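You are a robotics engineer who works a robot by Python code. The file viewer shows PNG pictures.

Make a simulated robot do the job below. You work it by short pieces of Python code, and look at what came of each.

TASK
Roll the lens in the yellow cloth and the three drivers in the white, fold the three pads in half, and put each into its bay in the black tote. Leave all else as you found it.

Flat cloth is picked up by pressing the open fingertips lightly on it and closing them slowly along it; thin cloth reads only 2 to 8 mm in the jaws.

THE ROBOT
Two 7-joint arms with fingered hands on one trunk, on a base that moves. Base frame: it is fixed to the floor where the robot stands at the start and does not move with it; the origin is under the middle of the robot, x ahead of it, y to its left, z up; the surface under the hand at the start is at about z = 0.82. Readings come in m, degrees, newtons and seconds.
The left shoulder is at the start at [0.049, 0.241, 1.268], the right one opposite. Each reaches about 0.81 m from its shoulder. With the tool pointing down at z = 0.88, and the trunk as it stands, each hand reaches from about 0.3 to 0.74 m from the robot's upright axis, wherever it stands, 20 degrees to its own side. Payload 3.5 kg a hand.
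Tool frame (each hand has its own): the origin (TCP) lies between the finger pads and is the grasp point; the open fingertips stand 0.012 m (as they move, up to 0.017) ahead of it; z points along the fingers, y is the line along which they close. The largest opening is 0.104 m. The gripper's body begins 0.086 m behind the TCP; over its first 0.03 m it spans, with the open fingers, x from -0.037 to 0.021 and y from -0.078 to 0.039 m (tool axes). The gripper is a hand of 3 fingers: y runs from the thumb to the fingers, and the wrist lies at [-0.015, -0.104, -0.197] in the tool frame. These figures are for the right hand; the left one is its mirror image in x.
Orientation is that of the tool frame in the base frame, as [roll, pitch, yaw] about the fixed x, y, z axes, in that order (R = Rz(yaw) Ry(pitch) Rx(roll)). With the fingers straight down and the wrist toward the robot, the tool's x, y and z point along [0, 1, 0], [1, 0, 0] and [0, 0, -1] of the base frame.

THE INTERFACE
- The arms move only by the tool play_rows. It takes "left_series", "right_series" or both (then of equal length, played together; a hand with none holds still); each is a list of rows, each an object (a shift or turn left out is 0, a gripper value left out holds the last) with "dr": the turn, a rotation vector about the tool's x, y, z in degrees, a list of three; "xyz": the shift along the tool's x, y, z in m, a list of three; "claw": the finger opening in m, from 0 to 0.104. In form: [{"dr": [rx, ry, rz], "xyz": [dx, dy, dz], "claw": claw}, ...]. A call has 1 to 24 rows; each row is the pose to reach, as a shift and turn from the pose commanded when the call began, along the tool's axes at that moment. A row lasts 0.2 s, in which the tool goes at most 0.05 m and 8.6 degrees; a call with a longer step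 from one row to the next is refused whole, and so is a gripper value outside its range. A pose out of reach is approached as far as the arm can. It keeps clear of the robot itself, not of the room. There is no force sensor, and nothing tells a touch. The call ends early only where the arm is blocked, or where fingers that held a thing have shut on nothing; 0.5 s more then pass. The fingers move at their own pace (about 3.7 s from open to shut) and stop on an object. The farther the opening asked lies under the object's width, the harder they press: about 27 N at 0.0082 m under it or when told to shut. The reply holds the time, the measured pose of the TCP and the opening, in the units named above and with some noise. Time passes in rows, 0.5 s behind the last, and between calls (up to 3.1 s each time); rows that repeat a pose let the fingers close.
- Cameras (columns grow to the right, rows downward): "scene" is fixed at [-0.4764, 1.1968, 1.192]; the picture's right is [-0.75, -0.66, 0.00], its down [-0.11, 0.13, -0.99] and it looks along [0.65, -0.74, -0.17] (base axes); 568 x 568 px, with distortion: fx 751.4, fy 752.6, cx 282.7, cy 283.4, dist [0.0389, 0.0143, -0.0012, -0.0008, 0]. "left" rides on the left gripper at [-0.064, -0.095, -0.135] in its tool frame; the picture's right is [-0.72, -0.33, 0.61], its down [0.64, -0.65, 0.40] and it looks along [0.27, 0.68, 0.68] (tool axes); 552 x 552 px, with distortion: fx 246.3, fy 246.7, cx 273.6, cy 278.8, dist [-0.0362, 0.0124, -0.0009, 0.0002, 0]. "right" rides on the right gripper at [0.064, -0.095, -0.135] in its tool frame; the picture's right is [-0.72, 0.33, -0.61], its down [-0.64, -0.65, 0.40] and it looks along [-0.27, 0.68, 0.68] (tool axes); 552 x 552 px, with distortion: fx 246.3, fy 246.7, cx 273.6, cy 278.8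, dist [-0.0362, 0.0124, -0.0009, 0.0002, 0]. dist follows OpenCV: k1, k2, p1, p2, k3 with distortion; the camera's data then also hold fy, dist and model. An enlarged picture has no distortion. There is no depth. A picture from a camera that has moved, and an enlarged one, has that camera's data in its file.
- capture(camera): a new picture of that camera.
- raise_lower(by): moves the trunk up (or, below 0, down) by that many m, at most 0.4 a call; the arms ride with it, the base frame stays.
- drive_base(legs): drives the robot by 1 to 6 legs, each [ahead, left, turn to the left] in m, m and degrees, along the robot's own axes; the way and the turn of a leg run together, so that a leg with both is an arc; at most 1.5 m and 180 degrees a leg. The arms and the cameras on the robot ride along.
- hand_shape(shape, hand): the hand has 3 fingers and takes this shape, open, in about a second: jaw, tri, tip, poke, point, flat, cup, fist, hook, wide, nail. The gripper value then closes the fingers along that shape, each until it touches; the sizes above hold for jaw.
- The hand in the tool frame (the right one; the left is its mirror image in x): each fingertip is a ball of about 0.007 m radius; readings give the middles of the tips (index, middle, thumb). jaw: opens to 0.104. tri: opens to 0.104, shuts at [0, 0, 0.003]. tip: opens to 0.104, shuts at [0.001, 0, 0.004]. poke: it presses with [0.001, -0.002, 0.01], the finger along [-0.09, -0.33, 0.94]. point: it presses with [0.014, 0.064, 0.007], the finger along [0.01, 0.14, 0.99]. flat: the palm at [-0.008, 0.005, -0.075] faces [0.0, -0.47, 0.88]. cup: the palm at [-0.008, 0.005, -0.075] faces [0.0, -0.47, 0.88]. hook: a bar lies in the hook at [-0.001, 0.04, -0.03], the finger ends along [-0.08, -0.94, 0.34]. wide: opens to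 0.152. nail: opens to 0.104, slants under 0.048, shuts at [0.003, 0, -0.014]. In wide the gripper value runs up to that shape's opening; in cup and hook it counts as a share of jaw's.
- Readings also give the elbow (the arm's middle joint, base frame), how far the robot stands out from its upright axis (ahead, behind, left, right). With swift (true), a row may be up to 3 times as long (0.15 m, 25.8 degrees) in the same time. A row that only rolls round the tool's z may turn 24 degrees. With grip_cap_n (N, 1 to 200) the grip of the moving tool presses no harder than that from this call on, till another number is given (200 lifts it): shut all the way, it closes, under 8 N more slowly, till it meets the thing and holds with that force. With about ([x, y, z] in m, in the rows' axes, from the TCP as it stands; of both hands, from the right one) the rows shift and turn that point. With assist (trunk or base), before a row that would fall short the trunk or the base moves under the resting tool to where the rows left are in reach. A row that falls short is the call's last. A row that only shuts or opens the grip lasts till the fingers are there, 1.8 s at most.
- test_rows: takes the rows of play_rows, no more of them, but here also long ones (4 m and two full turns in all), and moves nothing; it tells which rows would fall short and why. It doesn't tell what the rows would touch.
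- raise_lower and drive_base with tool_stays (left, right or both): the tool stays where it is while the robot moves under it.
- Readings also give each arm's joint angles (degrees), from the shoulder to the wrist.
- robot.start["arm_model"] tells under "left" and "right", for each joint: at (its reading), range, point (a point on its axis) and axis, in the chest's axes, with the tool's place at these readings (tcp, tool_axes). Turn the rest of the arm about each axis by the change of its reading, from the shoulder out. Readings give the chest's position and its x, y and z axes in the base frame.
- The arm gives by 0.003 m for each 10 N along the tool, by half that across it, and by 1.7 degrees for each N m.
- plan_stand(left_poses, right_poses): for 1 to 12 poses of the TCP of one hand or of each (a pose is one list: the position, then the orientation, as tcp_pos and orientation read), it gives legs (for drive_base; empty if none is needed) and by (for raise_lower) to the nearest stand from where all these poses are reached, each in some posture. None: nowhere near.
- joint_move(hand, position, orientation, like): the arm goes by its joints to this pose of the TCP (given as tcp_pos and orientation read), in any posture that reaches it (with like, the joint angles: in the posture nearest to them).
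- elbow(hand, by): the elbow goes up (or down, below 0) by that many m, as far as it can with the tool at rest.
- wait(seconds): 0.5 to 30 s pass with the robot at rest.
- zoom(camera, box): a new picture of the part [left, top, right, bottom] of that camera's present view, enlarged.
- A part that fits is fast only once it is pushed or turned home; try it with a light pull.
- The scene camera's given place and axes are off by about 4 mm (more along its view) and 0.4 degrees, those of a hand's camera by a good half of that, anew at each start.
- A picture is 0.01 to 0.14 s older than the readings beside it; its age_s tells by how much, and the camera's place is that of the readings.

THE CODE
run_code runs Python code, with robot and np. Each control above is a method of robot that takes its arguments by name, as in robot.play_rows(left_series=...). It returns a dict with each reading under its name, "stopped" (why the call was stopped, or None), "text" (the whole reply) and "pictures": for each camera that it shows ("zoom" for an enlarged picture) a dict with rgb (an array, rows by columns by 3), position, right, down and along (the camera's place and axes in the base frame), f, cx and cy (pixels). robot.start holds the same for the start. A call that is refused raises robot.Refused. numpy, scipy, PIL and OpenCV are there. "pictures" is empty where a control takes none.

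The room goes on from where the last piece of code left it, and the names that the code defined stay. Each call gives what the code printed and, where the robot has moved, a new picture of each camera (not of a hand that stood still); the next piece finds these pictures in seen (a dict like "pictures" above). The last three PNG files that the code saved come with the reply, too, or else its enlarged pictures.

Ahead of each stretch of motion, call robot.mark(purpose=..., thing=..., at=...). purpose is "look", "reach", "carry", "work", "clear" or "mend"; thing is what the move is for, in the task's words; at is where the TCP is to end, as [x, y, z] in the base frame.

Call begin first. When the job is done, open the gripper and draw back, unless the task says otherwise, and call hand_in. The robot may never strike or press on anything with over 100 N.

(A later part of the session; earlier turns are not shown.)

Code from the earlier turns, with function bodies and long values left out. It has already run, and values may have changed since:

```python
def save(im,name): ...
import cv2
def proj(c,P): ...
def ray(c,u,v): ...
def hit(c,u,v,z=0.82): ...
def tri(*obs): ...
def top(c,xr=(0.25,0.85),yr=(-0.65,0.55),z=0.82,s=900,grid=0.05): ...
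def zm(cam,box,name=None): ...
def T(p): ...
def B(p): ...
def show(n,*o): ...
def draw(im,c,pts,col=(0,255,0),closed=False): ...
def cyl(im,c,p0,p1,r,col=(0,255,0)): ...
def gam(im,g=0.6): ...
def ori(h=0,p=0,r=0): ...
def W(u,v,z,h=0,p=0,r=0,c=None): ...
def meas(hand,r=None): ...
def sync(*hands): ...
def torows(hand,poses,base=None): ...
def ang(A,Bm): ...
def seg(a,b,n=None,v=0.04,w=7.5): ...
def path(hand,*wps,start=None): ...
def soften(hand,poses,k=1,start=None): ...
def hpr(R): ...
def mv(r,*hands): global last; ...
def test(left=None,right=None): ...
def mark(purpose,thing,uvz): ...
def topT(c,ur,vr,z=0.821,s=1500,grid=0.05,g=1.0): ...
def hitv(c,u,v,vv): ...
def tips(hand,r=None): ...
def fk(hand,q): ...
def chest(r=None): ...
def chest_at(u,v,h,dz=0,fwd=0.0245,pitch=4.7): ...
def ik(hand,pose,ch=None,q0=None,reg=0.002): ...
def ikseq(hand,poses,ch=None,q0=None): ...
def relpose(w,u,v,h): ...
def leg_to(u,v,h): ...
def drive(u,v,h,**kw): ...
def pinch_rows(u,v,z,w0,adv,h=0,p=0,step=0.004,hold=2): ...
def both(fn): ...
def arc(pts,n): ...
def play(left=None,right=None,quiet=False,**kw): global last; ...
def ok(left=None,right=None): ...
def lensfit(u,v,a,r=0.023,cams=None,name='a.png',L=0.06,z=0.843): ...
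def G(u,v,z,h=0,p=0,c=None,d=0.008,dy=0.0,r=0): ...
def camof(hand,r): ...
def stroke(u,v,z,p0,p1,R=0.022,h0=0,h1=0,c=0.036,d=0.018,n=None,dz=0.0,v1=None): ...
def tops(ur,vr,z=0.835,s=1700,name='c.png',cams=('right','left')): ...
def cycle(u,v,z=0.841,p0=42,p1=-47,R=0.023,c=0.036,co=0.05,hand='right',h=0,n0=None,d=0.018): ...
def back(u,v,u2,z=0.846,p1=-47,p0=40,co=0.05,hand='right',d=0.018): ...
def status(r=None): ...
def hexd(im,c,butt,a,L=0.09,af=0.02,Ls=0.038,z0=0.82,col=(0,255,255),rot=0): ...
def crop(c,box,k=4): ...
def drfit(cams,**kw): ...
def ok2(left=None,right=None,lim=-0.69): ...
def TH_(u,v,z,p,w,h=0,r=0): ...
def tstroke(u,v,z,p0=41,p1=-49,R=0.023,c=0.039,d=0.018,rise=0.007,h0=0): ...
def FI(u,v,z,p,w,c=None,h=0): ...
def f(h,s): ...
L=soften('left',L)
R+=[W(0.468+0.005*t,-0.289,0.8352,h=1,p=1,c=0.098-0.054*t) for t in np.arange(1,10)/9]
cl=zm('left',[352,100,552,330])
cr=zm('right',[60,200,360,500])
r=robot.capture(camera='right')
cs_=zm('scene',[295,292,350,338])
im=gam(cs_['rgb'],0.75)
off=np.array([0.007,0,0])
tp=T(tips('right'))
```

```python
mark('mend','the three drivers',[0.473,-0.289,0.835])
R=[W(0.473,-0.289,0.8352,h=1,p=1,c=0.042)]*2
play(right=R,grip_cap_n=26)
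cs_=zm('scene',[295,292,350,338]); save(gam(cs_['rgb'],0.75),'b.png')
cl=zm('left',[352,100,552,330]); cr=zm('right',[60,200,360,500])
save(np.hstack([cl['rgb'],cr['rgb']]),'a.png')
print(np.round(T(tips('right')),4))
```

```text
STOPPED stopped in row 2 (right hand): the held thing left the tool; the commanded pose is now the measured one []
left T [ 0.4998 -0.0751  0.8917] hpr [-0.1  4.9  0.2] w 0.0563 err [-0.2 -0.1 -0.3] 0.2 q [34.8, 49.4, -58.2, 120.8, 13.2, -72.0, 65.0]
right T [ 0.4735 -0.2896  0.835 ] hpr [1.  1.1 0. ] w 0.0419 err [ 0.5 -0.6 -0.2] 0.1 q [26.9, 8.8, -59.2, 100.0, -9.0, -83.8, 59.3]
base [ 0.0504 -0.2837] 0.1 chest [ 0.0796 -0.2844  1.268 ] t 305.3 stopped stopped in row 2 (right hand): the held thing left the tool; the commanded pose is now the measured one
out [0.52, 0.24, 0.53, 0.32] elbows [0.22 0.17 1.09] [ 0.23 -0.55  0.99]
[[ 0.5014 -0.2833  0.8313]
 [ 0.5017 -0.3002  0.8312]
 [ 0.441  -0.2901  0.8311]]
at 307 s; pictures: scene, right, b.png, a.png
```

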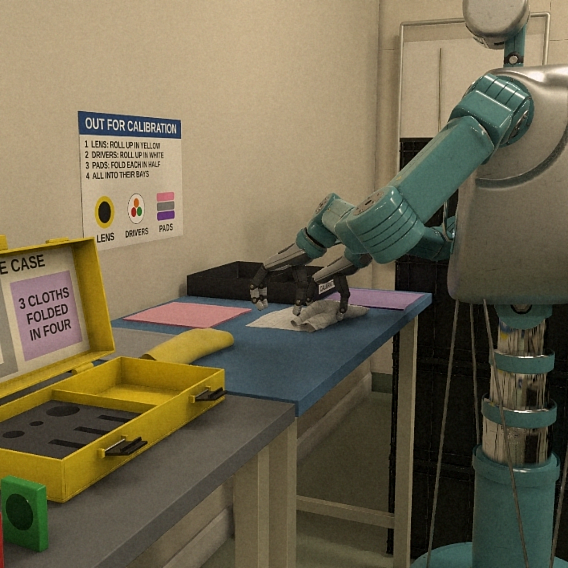

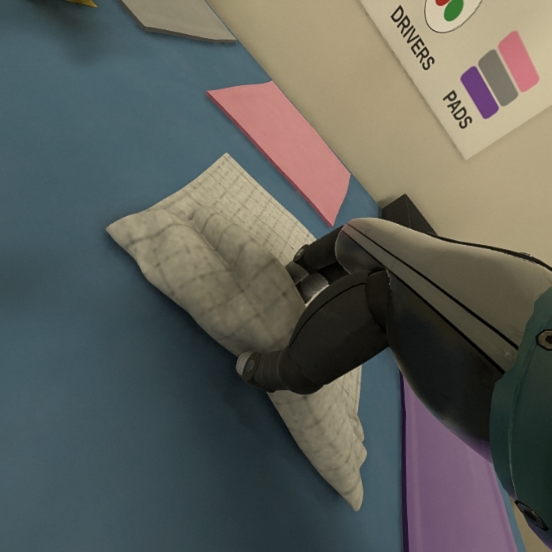

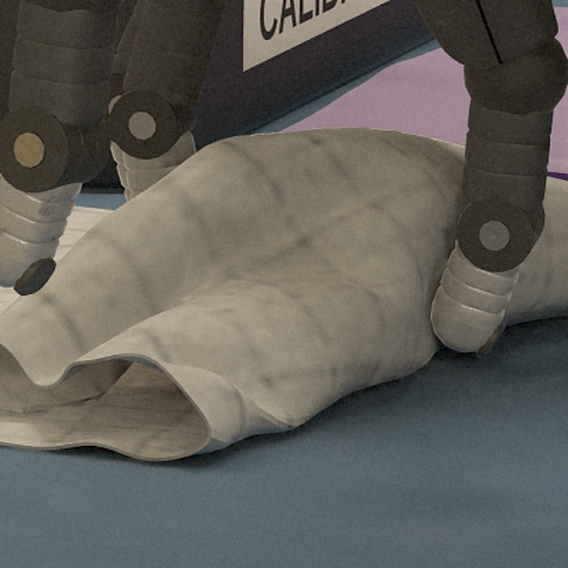

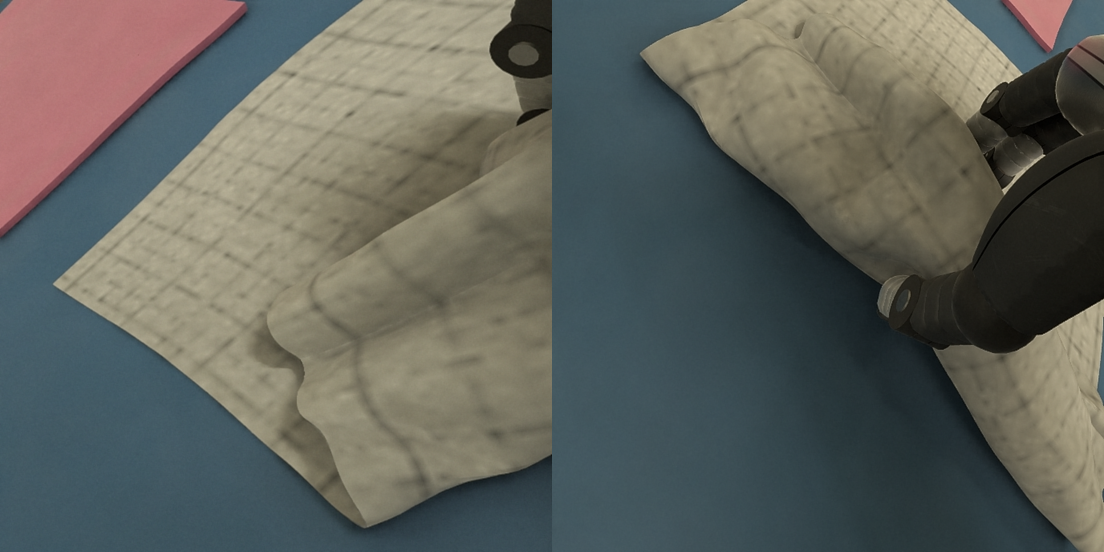

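```python
tops((0.32,0.66),(-0.46,-0.12),z=0.83,s=1700,name='c.png',cams=('left','right'))
cs_=zm('scene',[250,285,385,345]); save(gam(cs_['rgb'],0.75),'b.png')
cs2=zm('scene',[280,300,330,340]); cr=zm('right',[240,360,400,520]); save(np.hstack([gam(cs2['rgb'],0.6)[:552],gam(cr['rgb'],0.8)]),'a.png')
```

```text
at 307 s; pictures: c.png, b.png, a.png
```

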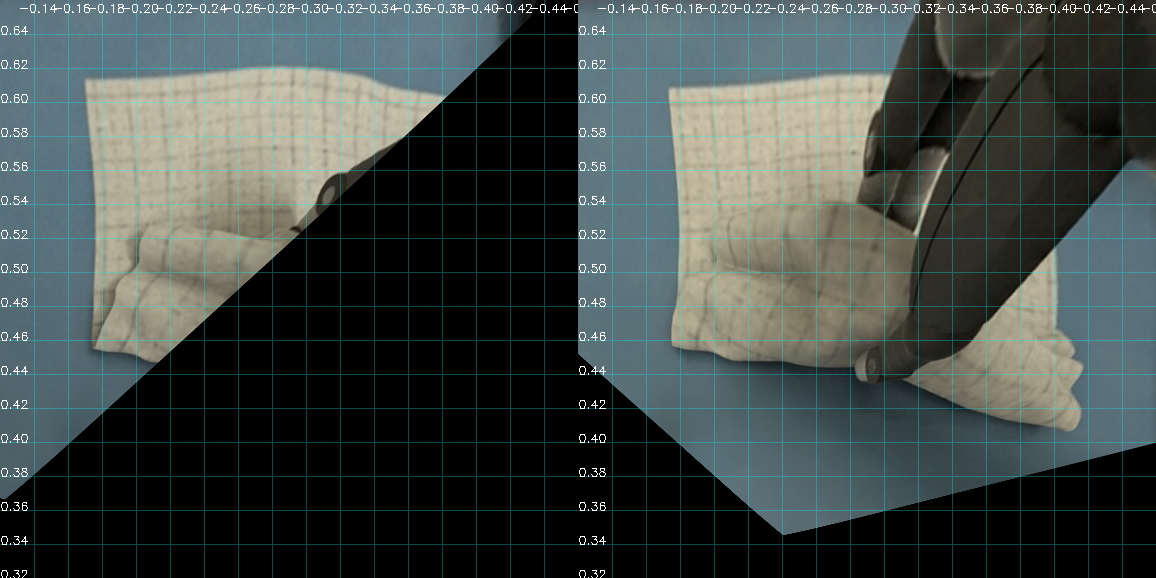

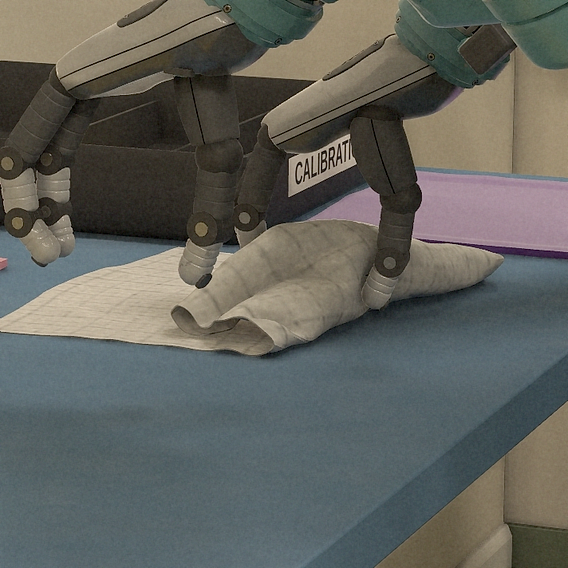

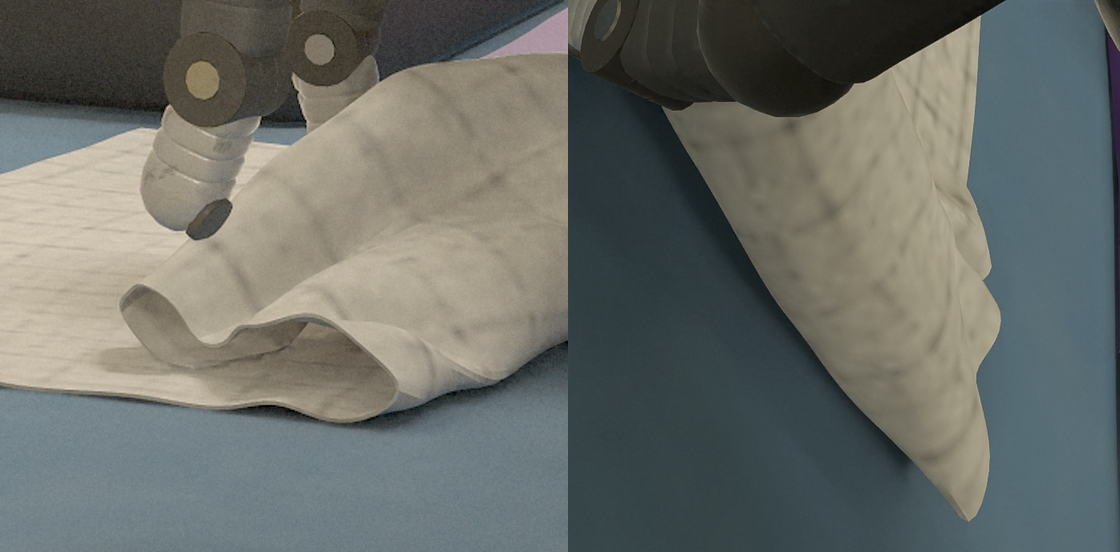

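```python
mark('clear','white cloth',[0.49,-0.30,0.895])
R=path('right',(W(0.4745,-0.2895,0.836,h=1,p=1,c=0.054),1),(W(0.4755,-0.2895,0.838,h=1,p=1,c=0.066),1),(W(0.477,-0.2895,0.848,h=1,p=0,c=0.076),2),(W(0.485,-0.295,0.895,h=0,p=-8,c=0.076),3))
if ok2(right=R): play(right=R,grip_cap_n=20)
tops((0.36,0.66),(-0.46,-0.12),z=0.84,s=1700,name='c.png',cams=('left','right'))
cs_=zm('scene',[270,285,370,345]); save(gam(cs_['rgb'],0.75),'b.png')
cr=zm('right',[50,170,350,470]); save(gam(cr['rgb'],0.8),'a.png')
```

```text
left T [ 0.4997 -0.0751  0.8921] hpr [-0.1  4.9  0.2] w 0.0563 err [-0.3 -0.1  0.1] 0.2 q [34.8, 49.4, -58.2, 120.8, 13.1, -72.0, 65.0]
right T [ 0.4843 -0.2951  0.8954] hpr [ 0.2 -7.9 -0.2] w 0.077 err [-0.7 -0.1  0.4] 0.3 q [33.7, 5.1, -51.3, 102.2, 3.0, -98.2, 51.7]
base [ 0.0503 -0.2836] 0.1 chest [ 0.0792 -0.2845  1.2682] t 308.8 stopped None
out [0.52, 0.24, 0.53, 0.31] elbows [0.22 0.17 1.09] [ 0.26 -0.53  1.01]
at 309 s; pictures: scene, right, c.png, b.png, a.png
```

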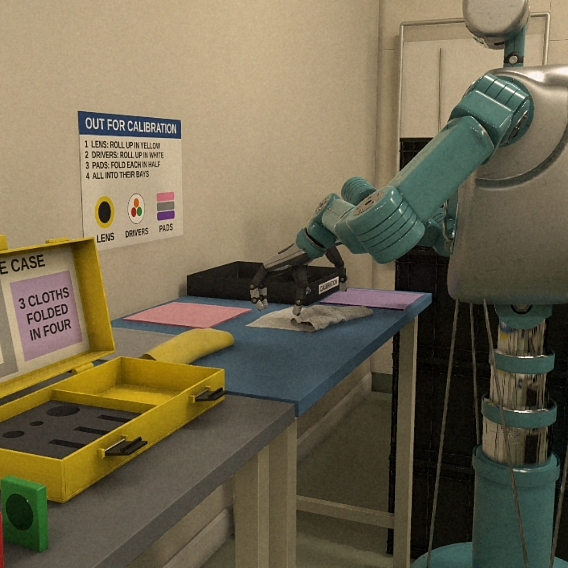

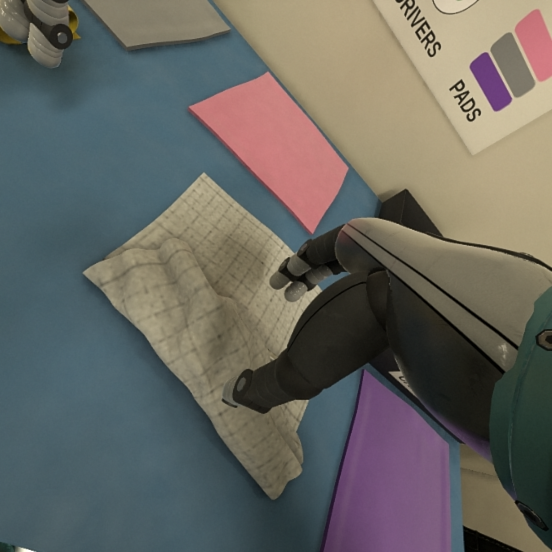

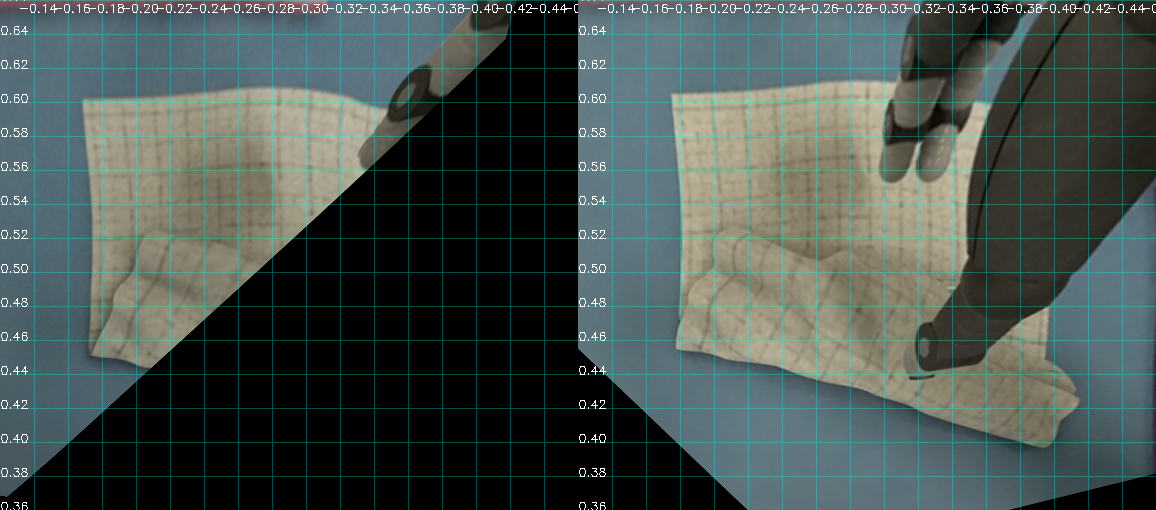

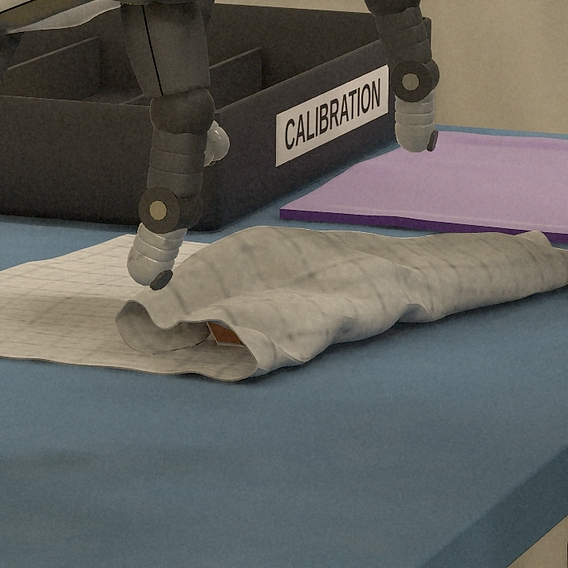

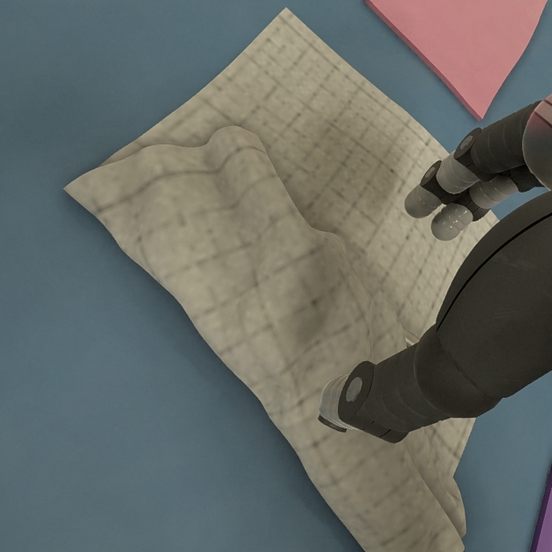

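```python
c1=zm('scene',[286,305,326,340]); c2=zm('scene',[335,295,380,335])
save(np.hstack([gam(c1['rgb'],0.6),gam(c2['rgb'],0.7)]),'b.png')
cr=zm('right',[220,380,340,510]); cl=zm('left',[420,150,552,380]); save(np.hstack([gam(cr['rgb'],0.8),gam(cl['rgb'],0.8)]),'a.png')
```

```text
at 309 s; pictures: b.png, a.png
```

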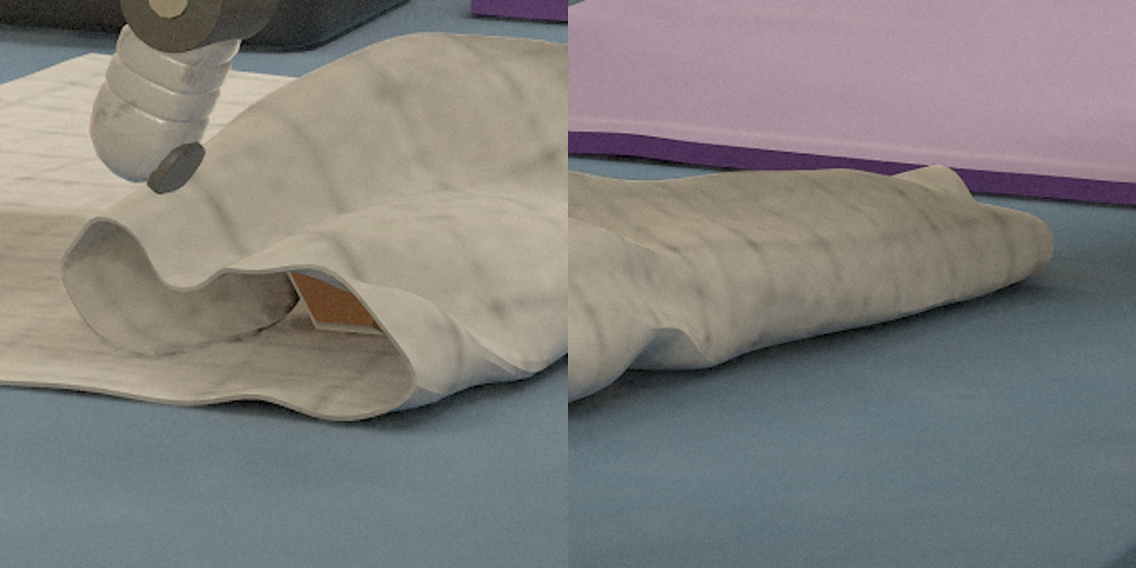

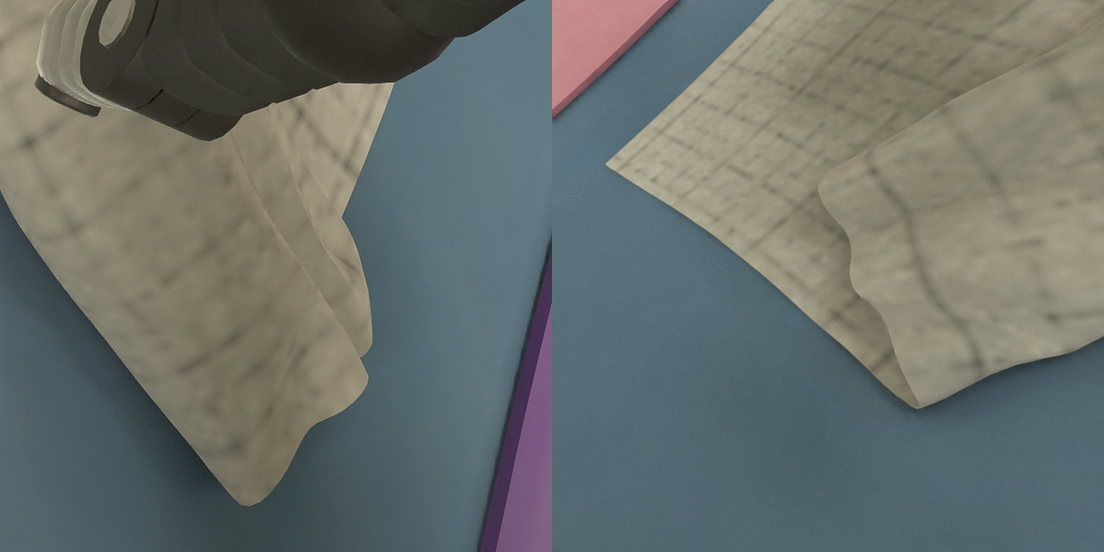

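```python
cr=zm('right',[190,270,310,390]); cs_=zm('scene',[285,290,380,340])
save(np.hstack([gam(cr['rgb'],0.8),gam(cs_['rgb'],0.7)[:552]]),'a.png')
tops((0.38,0.56),(-0.43,-0.16),z=0.835,s=3600,name='c.png',cams=('right',))
for px in [(175,232),(230,232),(300,240),(380,240),(450,238),(490,240),(520,262),(360,300),(440,285)]:
    print(px,[np.round(T(hit(cs_,*px,z))[:2]-[0.007,0],3).tolist() for z in(0.821,0.83,0.84,0.85,0.86)])
```

```text
(175, 232) [[0.562, -0.447], [0.546, -0.405], [0.529, -0.358], [0.511, -0.312], [0.493, -0.265]]
(230, 232) [[0.541, -0.456], [0.526, -0.414], [0.509, -0.367], [0.491, -0.32], [0.474, -0.273]]
(300, 240) [[0.508, -0.452], [0.494, -0.409], [0.478, -0.363], [0.461, -0.316], [0.445, -0.269]]
(380, 240) [[0.478, -0.465], [0.464, -0.422], [0.449, -0.375], [0.433, -0.328], [0.418, -0.281]]
(450, 238) [[0.452, -0.48], [0.439, -0.437], [0.424, -0.39], [0.41, -0.342], [0.395, -0.294]]
(490, 240) [[0.436, -0.483], [0.423, -0.44], [0.409, -0.392], [0.395, -0.344], [0.38, -0.297]]
(520, 262) [[0.411, -0.444], [0.399, -0.402], [0.386, -0.355], [0.372, -0.309], [0.359, -0.262]]
(360, 300) [[0.448, -0.349], [0.435, -0.31], [0.42, -0.265], [0.406, -0.221], [0.391, -0.177]]
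(440, 285) [[0.428, -0.388], [0.415, -0.348], [0.401, -0.303], [0.387, -0.258], [0.373, -0.212]]
at 309 s; pictures: a.png, c.png
```

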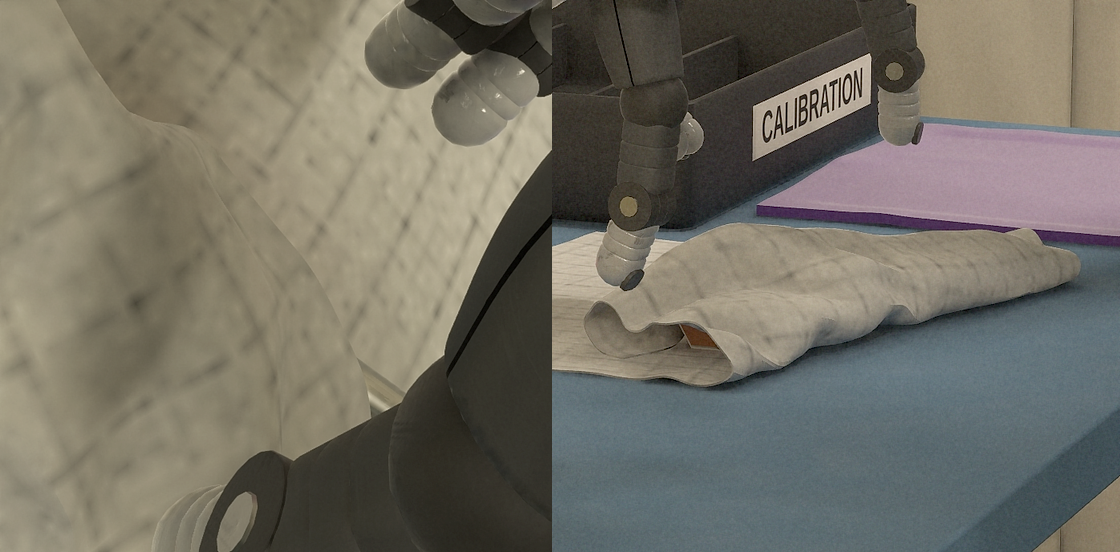

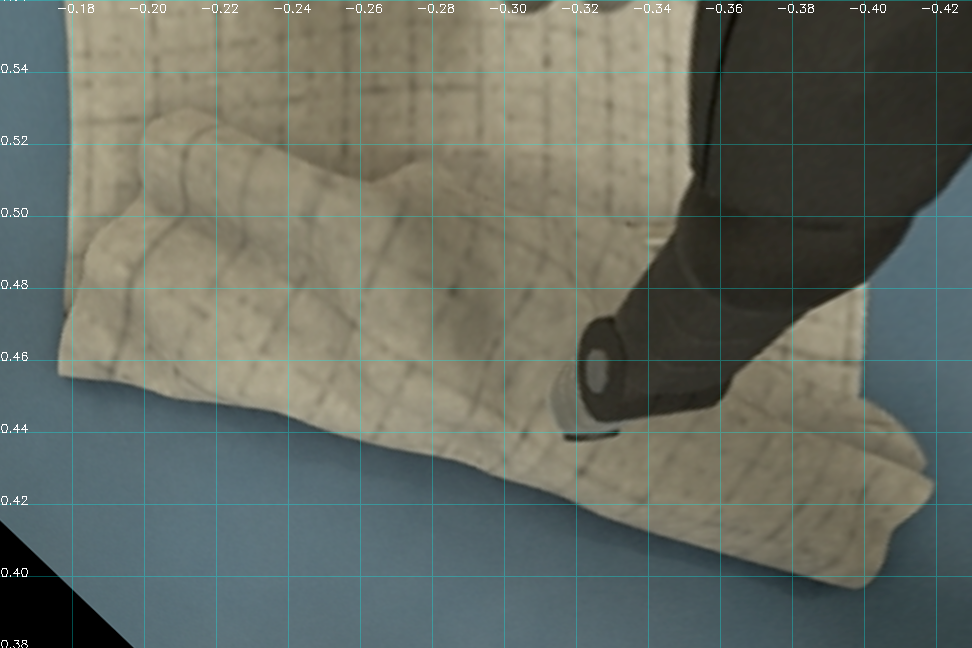

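```python
c1=zm('scene',[286,305,326,340]); print(T(hit(c1,316,327,0.822)),T(hit(c1,150,352,0.822)),T(hit(c1,345,420,0.821)))
```

```text
[ 0.5029 -0.2343  0.822 ] [ 0.5202 -0.2079  0.822 ] [ 0.4776 -0.1811  0.821 ]
at 309 s; pictures: 561_zoom.png
```

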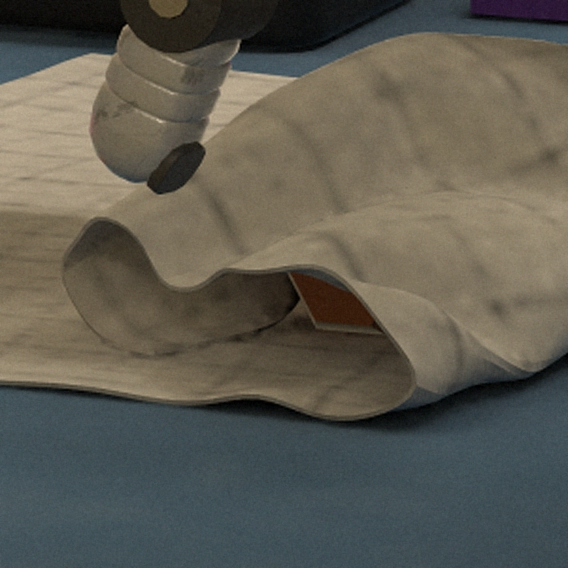

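```python
mark('mend','white cloth',[0.45,-0.398,0.868])
R=path('right',(W(0.47,-0.35,0.892,p=-9,c=0.060),2),(W(0.449,-0.398,0.868,p=-10,c=0.042),3))
L=path('left',(W(0.507,-0.13,0.890,p=2,c=0.048),2),(W(0.520,-0.207,0.868,p=-3,c=0.038),3))
L=soften('left',L);R=soften('right',R)
if ok2(left=L,right=R): play(left=L,right=R)
tops((0.36,0.60),(-0.46,-0.14),z=0.833,s=1900,name='c.png',cams=('left','right'))
b=zm('left',[230,250,450,470])['rgb']
c=zm('right',[110,240,330,460])['rgb']
save(gam(np.hstack([b,c]),0.8),'a.png')
```

```text
left T [ 0.5191 -0.2076  0.8673] hpr [-0.1 -3.3  0.4] w 0.0386 err [-0.9 -0.6 -0.7] 0.5 q [42.9, 22.5, -63.6, 102.1, 13.7, -84.0, 63.1]
right T [ 0.4487 -0.3982  0.8683] hpr [  0.2 -10.    0. ] w 0.0412 err [-0.3 -0.2  0.3] 0.2 q [26.2, 25.0, -48.3, 116.6, 12.0, -93.7, 52.6]
base [ 0.0503 -0.2837] 0.1 chest [ 0.0793 -0.2843  1.2678] t 310.3 stopped None
out [0.53, 0.24, 0.4, 0.42] elbows [0.29 0.05 1.05] [ 0.22 -0.63  1.01]
at 310 s; pictures: scene, right, left, c.png, a.png
```

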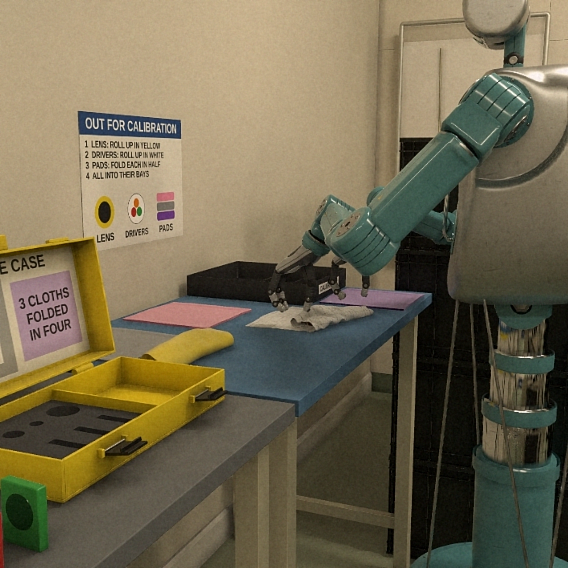

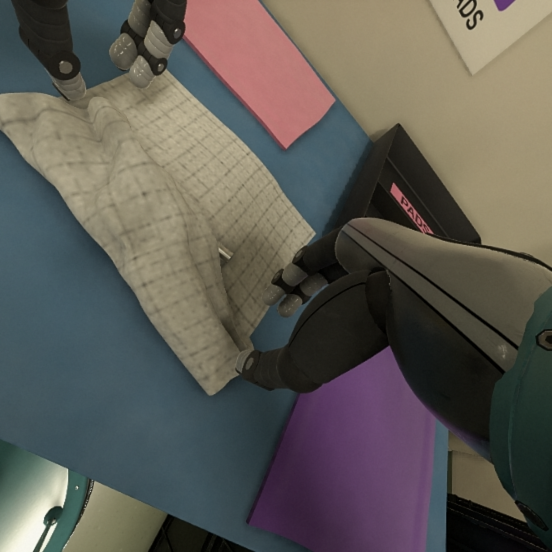

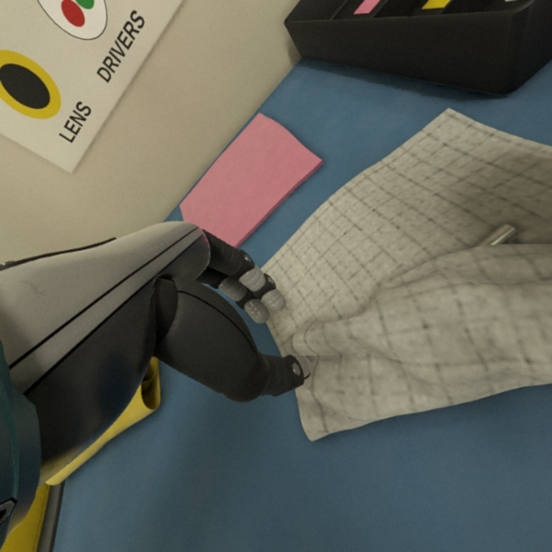

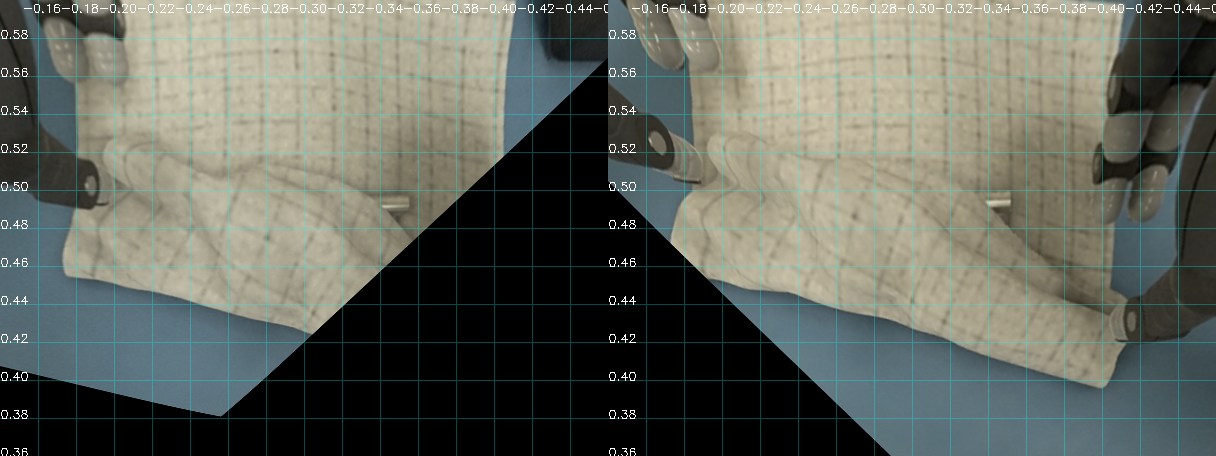

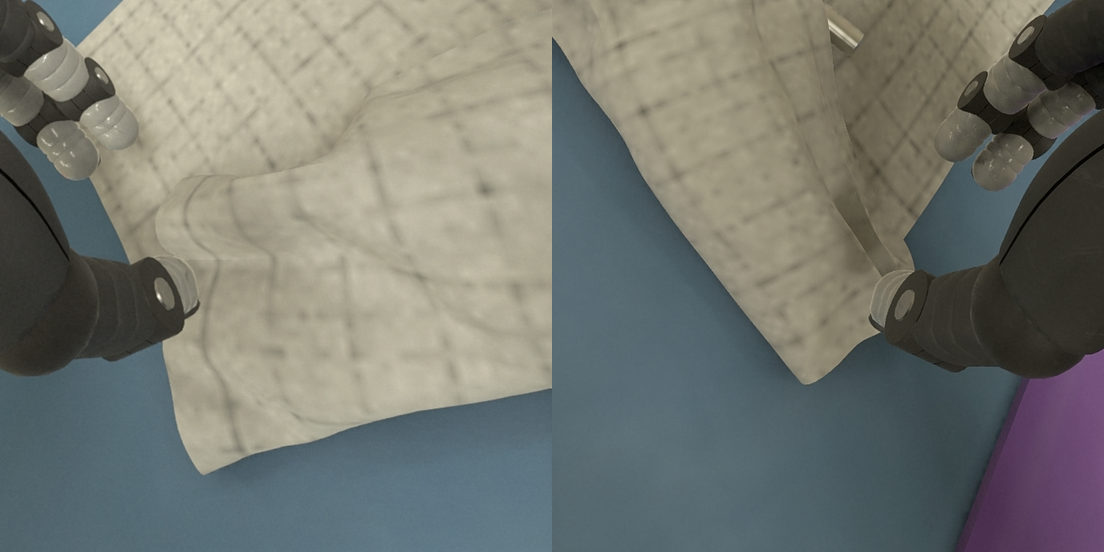

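```python
mark('mend','white cloth',[0.43,-0.397,0.835])
L=path('left',(W(0.519,-0.211,0.848,p=-3,c=0.034),1),(W(0.519,-0.211,0.8355,p=-3,c=0.030),1))
R=path('right',(W(0.442,-0.397,0.850,p=-9,c=0.038),1),(W(0.440,-0.397,0.8370,p=-8,c=0.034),1))
ws=[0.028,0.022,0.016,0.010,0.004,0.0,0.0,0.0]
L+=[W(0.519-0.004*min(1,i/5),-0.211,0.835,p=-3,c=w) for i,w in enumerate(ws)]
R+=[W(0.440-0.010*min(1,i/5),-0.397,0.8365-0.002*min(1,i/5),p=-8,c=w) for i,w in enumerate(ws)]
if ok2(left=L,right=R): play(left=L,right=R)
b=zm('left',[230,250,450,470])['rgb']
c=zm('right',[110,240,330,460])['rgb']
save(gam(np.hstack([b,c]),0.8),'a.png')
print(np.round(T(tips('left')),4),np.round(T(tips('right')),4))
```

```text
left T [ 0.5138 -0.2112  0.8348] hpr [-0.1 -3.1  0.3] w 0.0045 err [-1.2 -0.2 -0.2] 0.3 q [40.0, 21.6, -65.0, 98.3, 10.3, -79.5, 64.2]
right T [ 0.4294 -0.3973  0.8349] hpr [ 0.2 -8.1 -0.1] w 0.0 err [-0.6 -0.3  0.4] 0.2 q [20.8, 26.3, -51.0, 116.3, 5.6, -87.8, 55.0]
base [ 0.0503 -0.2836] 0.1 chest [ 0.0793 -0.2845  1.2678] t 313.2 stopped None
out [0.52, 0.24, 0.4, 0.43] elbows [0.28 0.04 1.04] [ 0.19 -0.64  1.  ]
[[ 0.5223 -0.2184  0.8302]
 [ 0.5189 -0.201   0.8334]
 [ 0.5124 -0.2107  0.8348]] [[ 0.4296 -0.3922  0.8305]
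 [ 0.4308 -0.4079  0.8305]
 [ 0.4184 -0.3985  0.8323]]
at 314 s; pictures: scene, right, left, a.png
```

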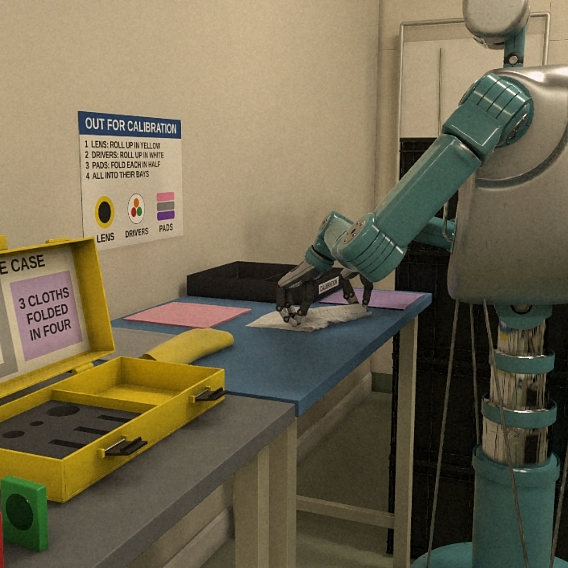

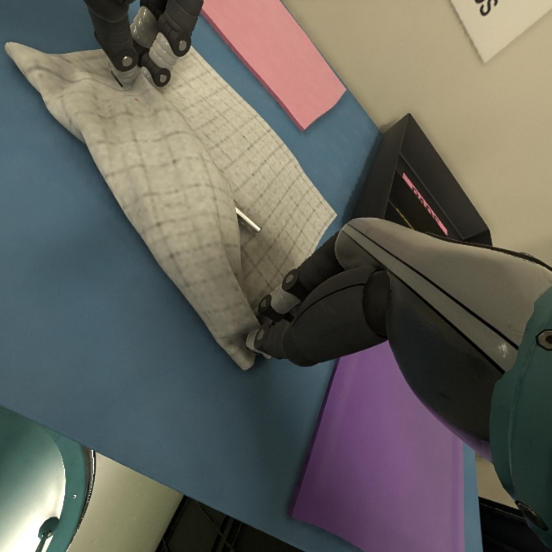

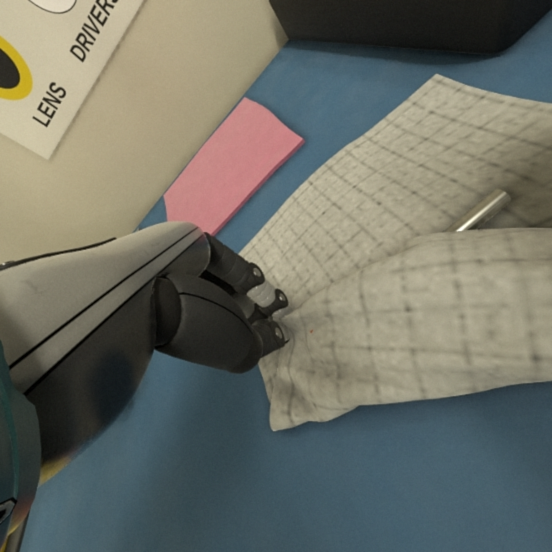

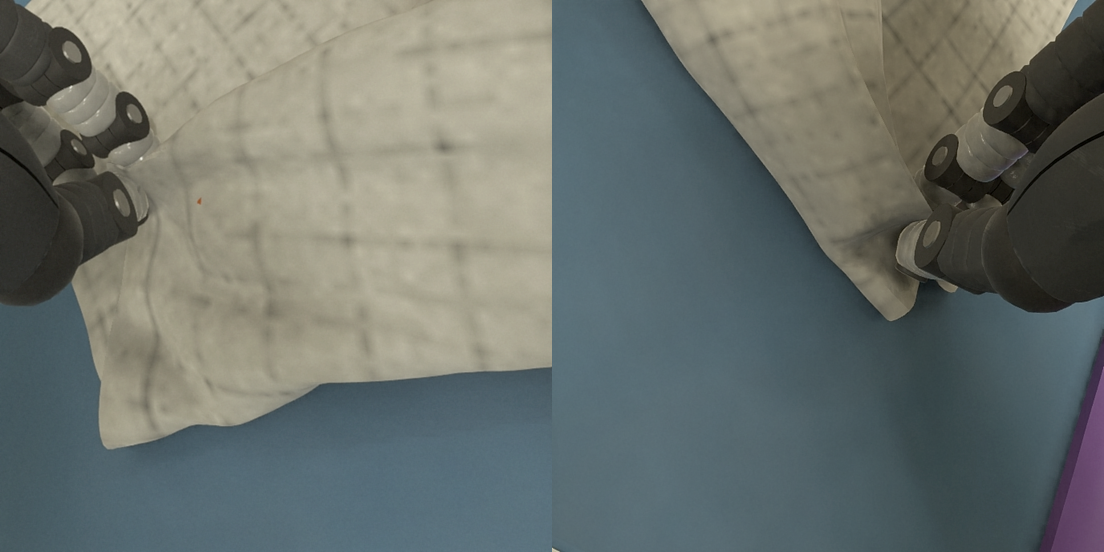

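```python
mark('mend','white cloth',[0.375,-0.392,0.845])
AL=arc([(0.518,0.832,-3,-0.211),(0.503,0.868,-2,-0.209),(0.45,0.888,0,-0.205),(0.395,0.870,3,-0.202),(0.377,0.843,4,-0.200)],9)
AR=arc([(0.426,0.831,-8,-0.397),(0.420,0.850,-5,-0.397),(0.402,0.862,-1,-0.396),(0.382,0.856,3,-0.394),(0.372,0.842,4,-0.392)],9)
L=[G(a[0],a[3],a[1],p=a[2],c=0.0,d=0.004) for a in AL]
R=[G(a[0],a[3],a[1],p=a[2],c=0.0,d=0.004) for a in AR]
if ok2(left=L,right=R): play(left=L,right=R)
tops((0.34,0.66),(-0.46,-0.14),z=0.832,s=1800,name='c.png',cams=('left','right'))
zm('scene',[285,280,385,350],'b.png')
```

```text
left T [ 0.3754 -0.1998  0.8467] hpr [-0.2  3.5  0.3] w 0.0 err [-1.3  0.2 -0.3] 0.6 q [27.0, 31.3, -76.8, 126.5, -11.1, -92.3, 77.7]
right T [ 0.3714 -0.3922  0.8461] hpr [0. 4. 0.] w 0.0 err [-0.3 -0.2  0.1] 0.0 q [10.2, 31.3, -59.9, 129.3, -17.1, -86.1, 64.7]
base [ 0.0503 -0.2836] 0.1 chest [ 0.0795 -0.2845  1.2678] t 316.6 stopped None
out [0.37, 0.24, 0.44, 0.45] elbows [0.21 0.09 1.02] [ 0.14 -0.66  1.  ]
at 317 s; pictures: scene, right, left, c.png, b.png
```

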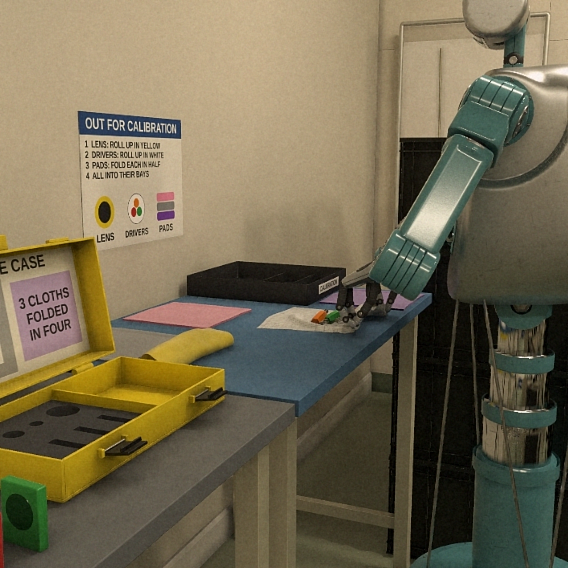

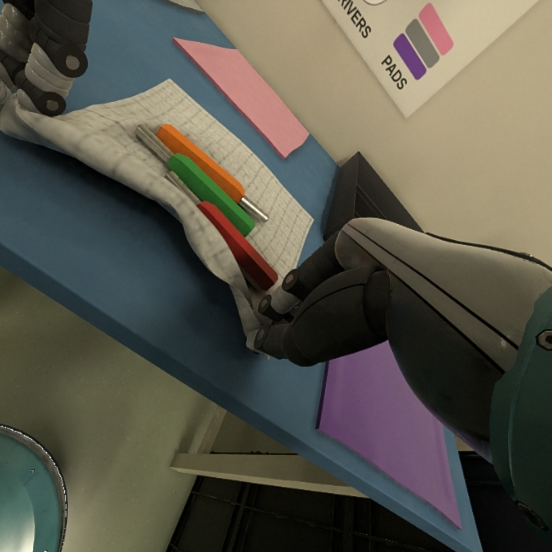

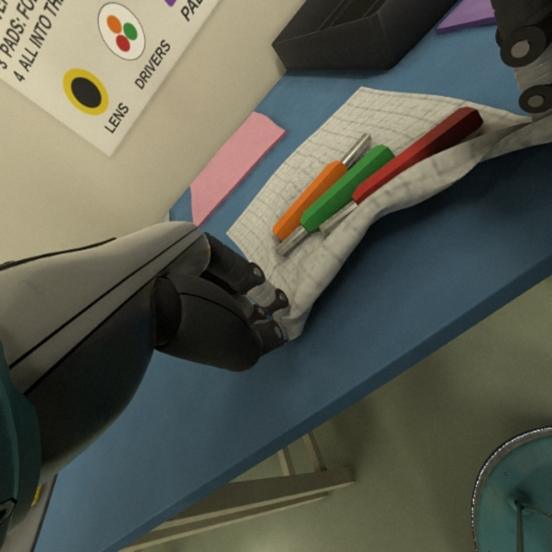

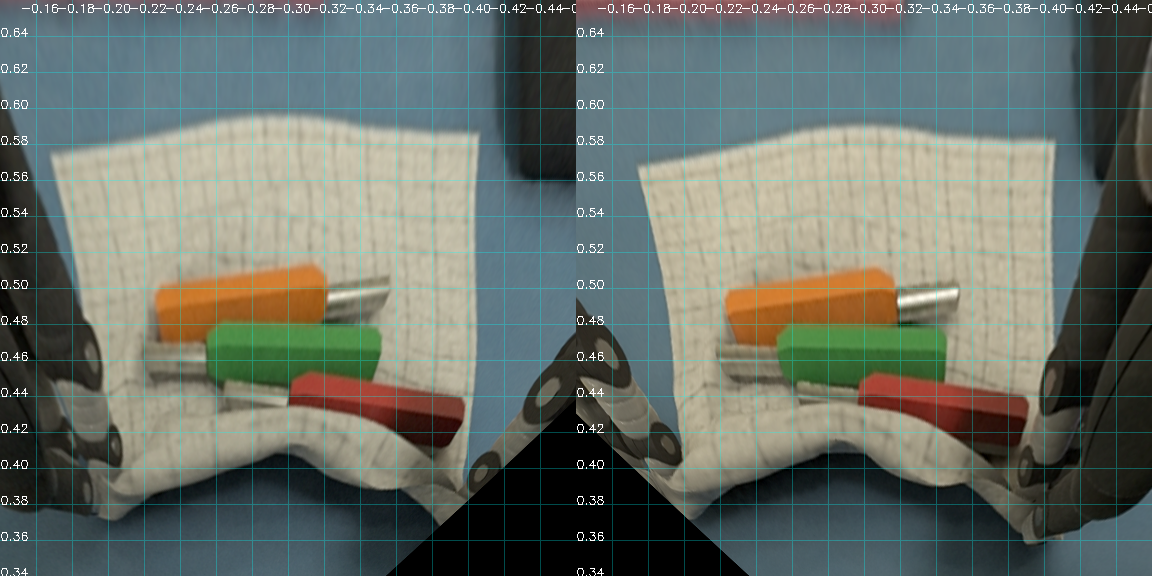

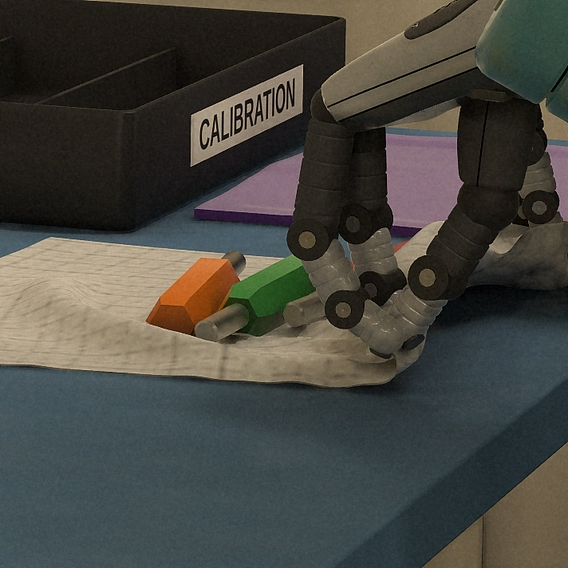

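```python
mark('mend','the three drivers',[0.43,-0.35,0.872])
L=path('left',(G(0.377,-0.200,0.833,p=3,c=0.0,d=0.004),1),(G(0.377,-0.199,0.833,p=3,c=0.016,d=0.004),1),(G(0.377,-0.199,0.837,p=3,c=0.028,d=0.004),1),(W(0.378,-0.196,0.868,p=4,c=0.036),2),(W(0.40,-0.14,0.892,p=8,c=0.036),2),(W(0.42,-0.095,0.895,p=10,c=0.036),1))
R=path('right',(G(0.371,-0.392,0.832,p=3,c=0.0,d=0.004),1),(G(0.370,-0.392,0.832,p=3,c=0.016,d=0.004),1),(G(0.369,-0.393,0.837,p=3,c=0.028,d=0.004),1),(W(0.371,-0.393,0.868,p=3,c=0.036),2),(W(0.405,-0.372,0.880,p=0,h=-4,c=0.036),2),(W(0.425,-0.355,0.874,p=-2,h=-7,c=0.036),1))
if ok2(left=L,right=R): play(left=L,right=R)
tops((0.33,0.65),(-0.46,-0.14),z=0.826,s=1800,name='c.png',cams=('left','right'))
zm('scene',[285,280,385,350],'b.png')
cr=zm('right',[90,160,330,400]); cl=zm('left',[352,55,552,255])
DR={'red':((0.424,-0.392),8),'orange':((0.480,-0.226),174),'green':((0.458,-0.347),1)}
save(np.hstack(drfit([cr,cl],z0=0.8215)),'a.png')
```

```text
left T [ 0.4189 -0.0959  0.8954] hpr [-0.3  9.7  0.1] w 0.0363 err [-1.1 -0.9  0.4] 0.4 q [28.5, 53.7, -68.2, 136.2, -4.9, -79.3, 77.9]
right T [ 0.4243 -0.3556  0.8743] hpr [-7.2 -2.  -0.1] w 0.035 err [-0.7 -0.6  0.3] 0.2 q [20.9, 16.9, -54.7, 119.9, -8.3, -99.1, 61.3]
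base [ 0.0503 -0.2837] 0.1 chest [ 0.079  -0.2854  1.2684] t 318.8 stopped None
out [0.44, 0.24, 0.54, 0.37] elbows [0.19 0.18 1.09] [ 0.2  -0.59  0.99]
at 319 s; pictures: scene, right, left, c.png, b.png, a.png
```

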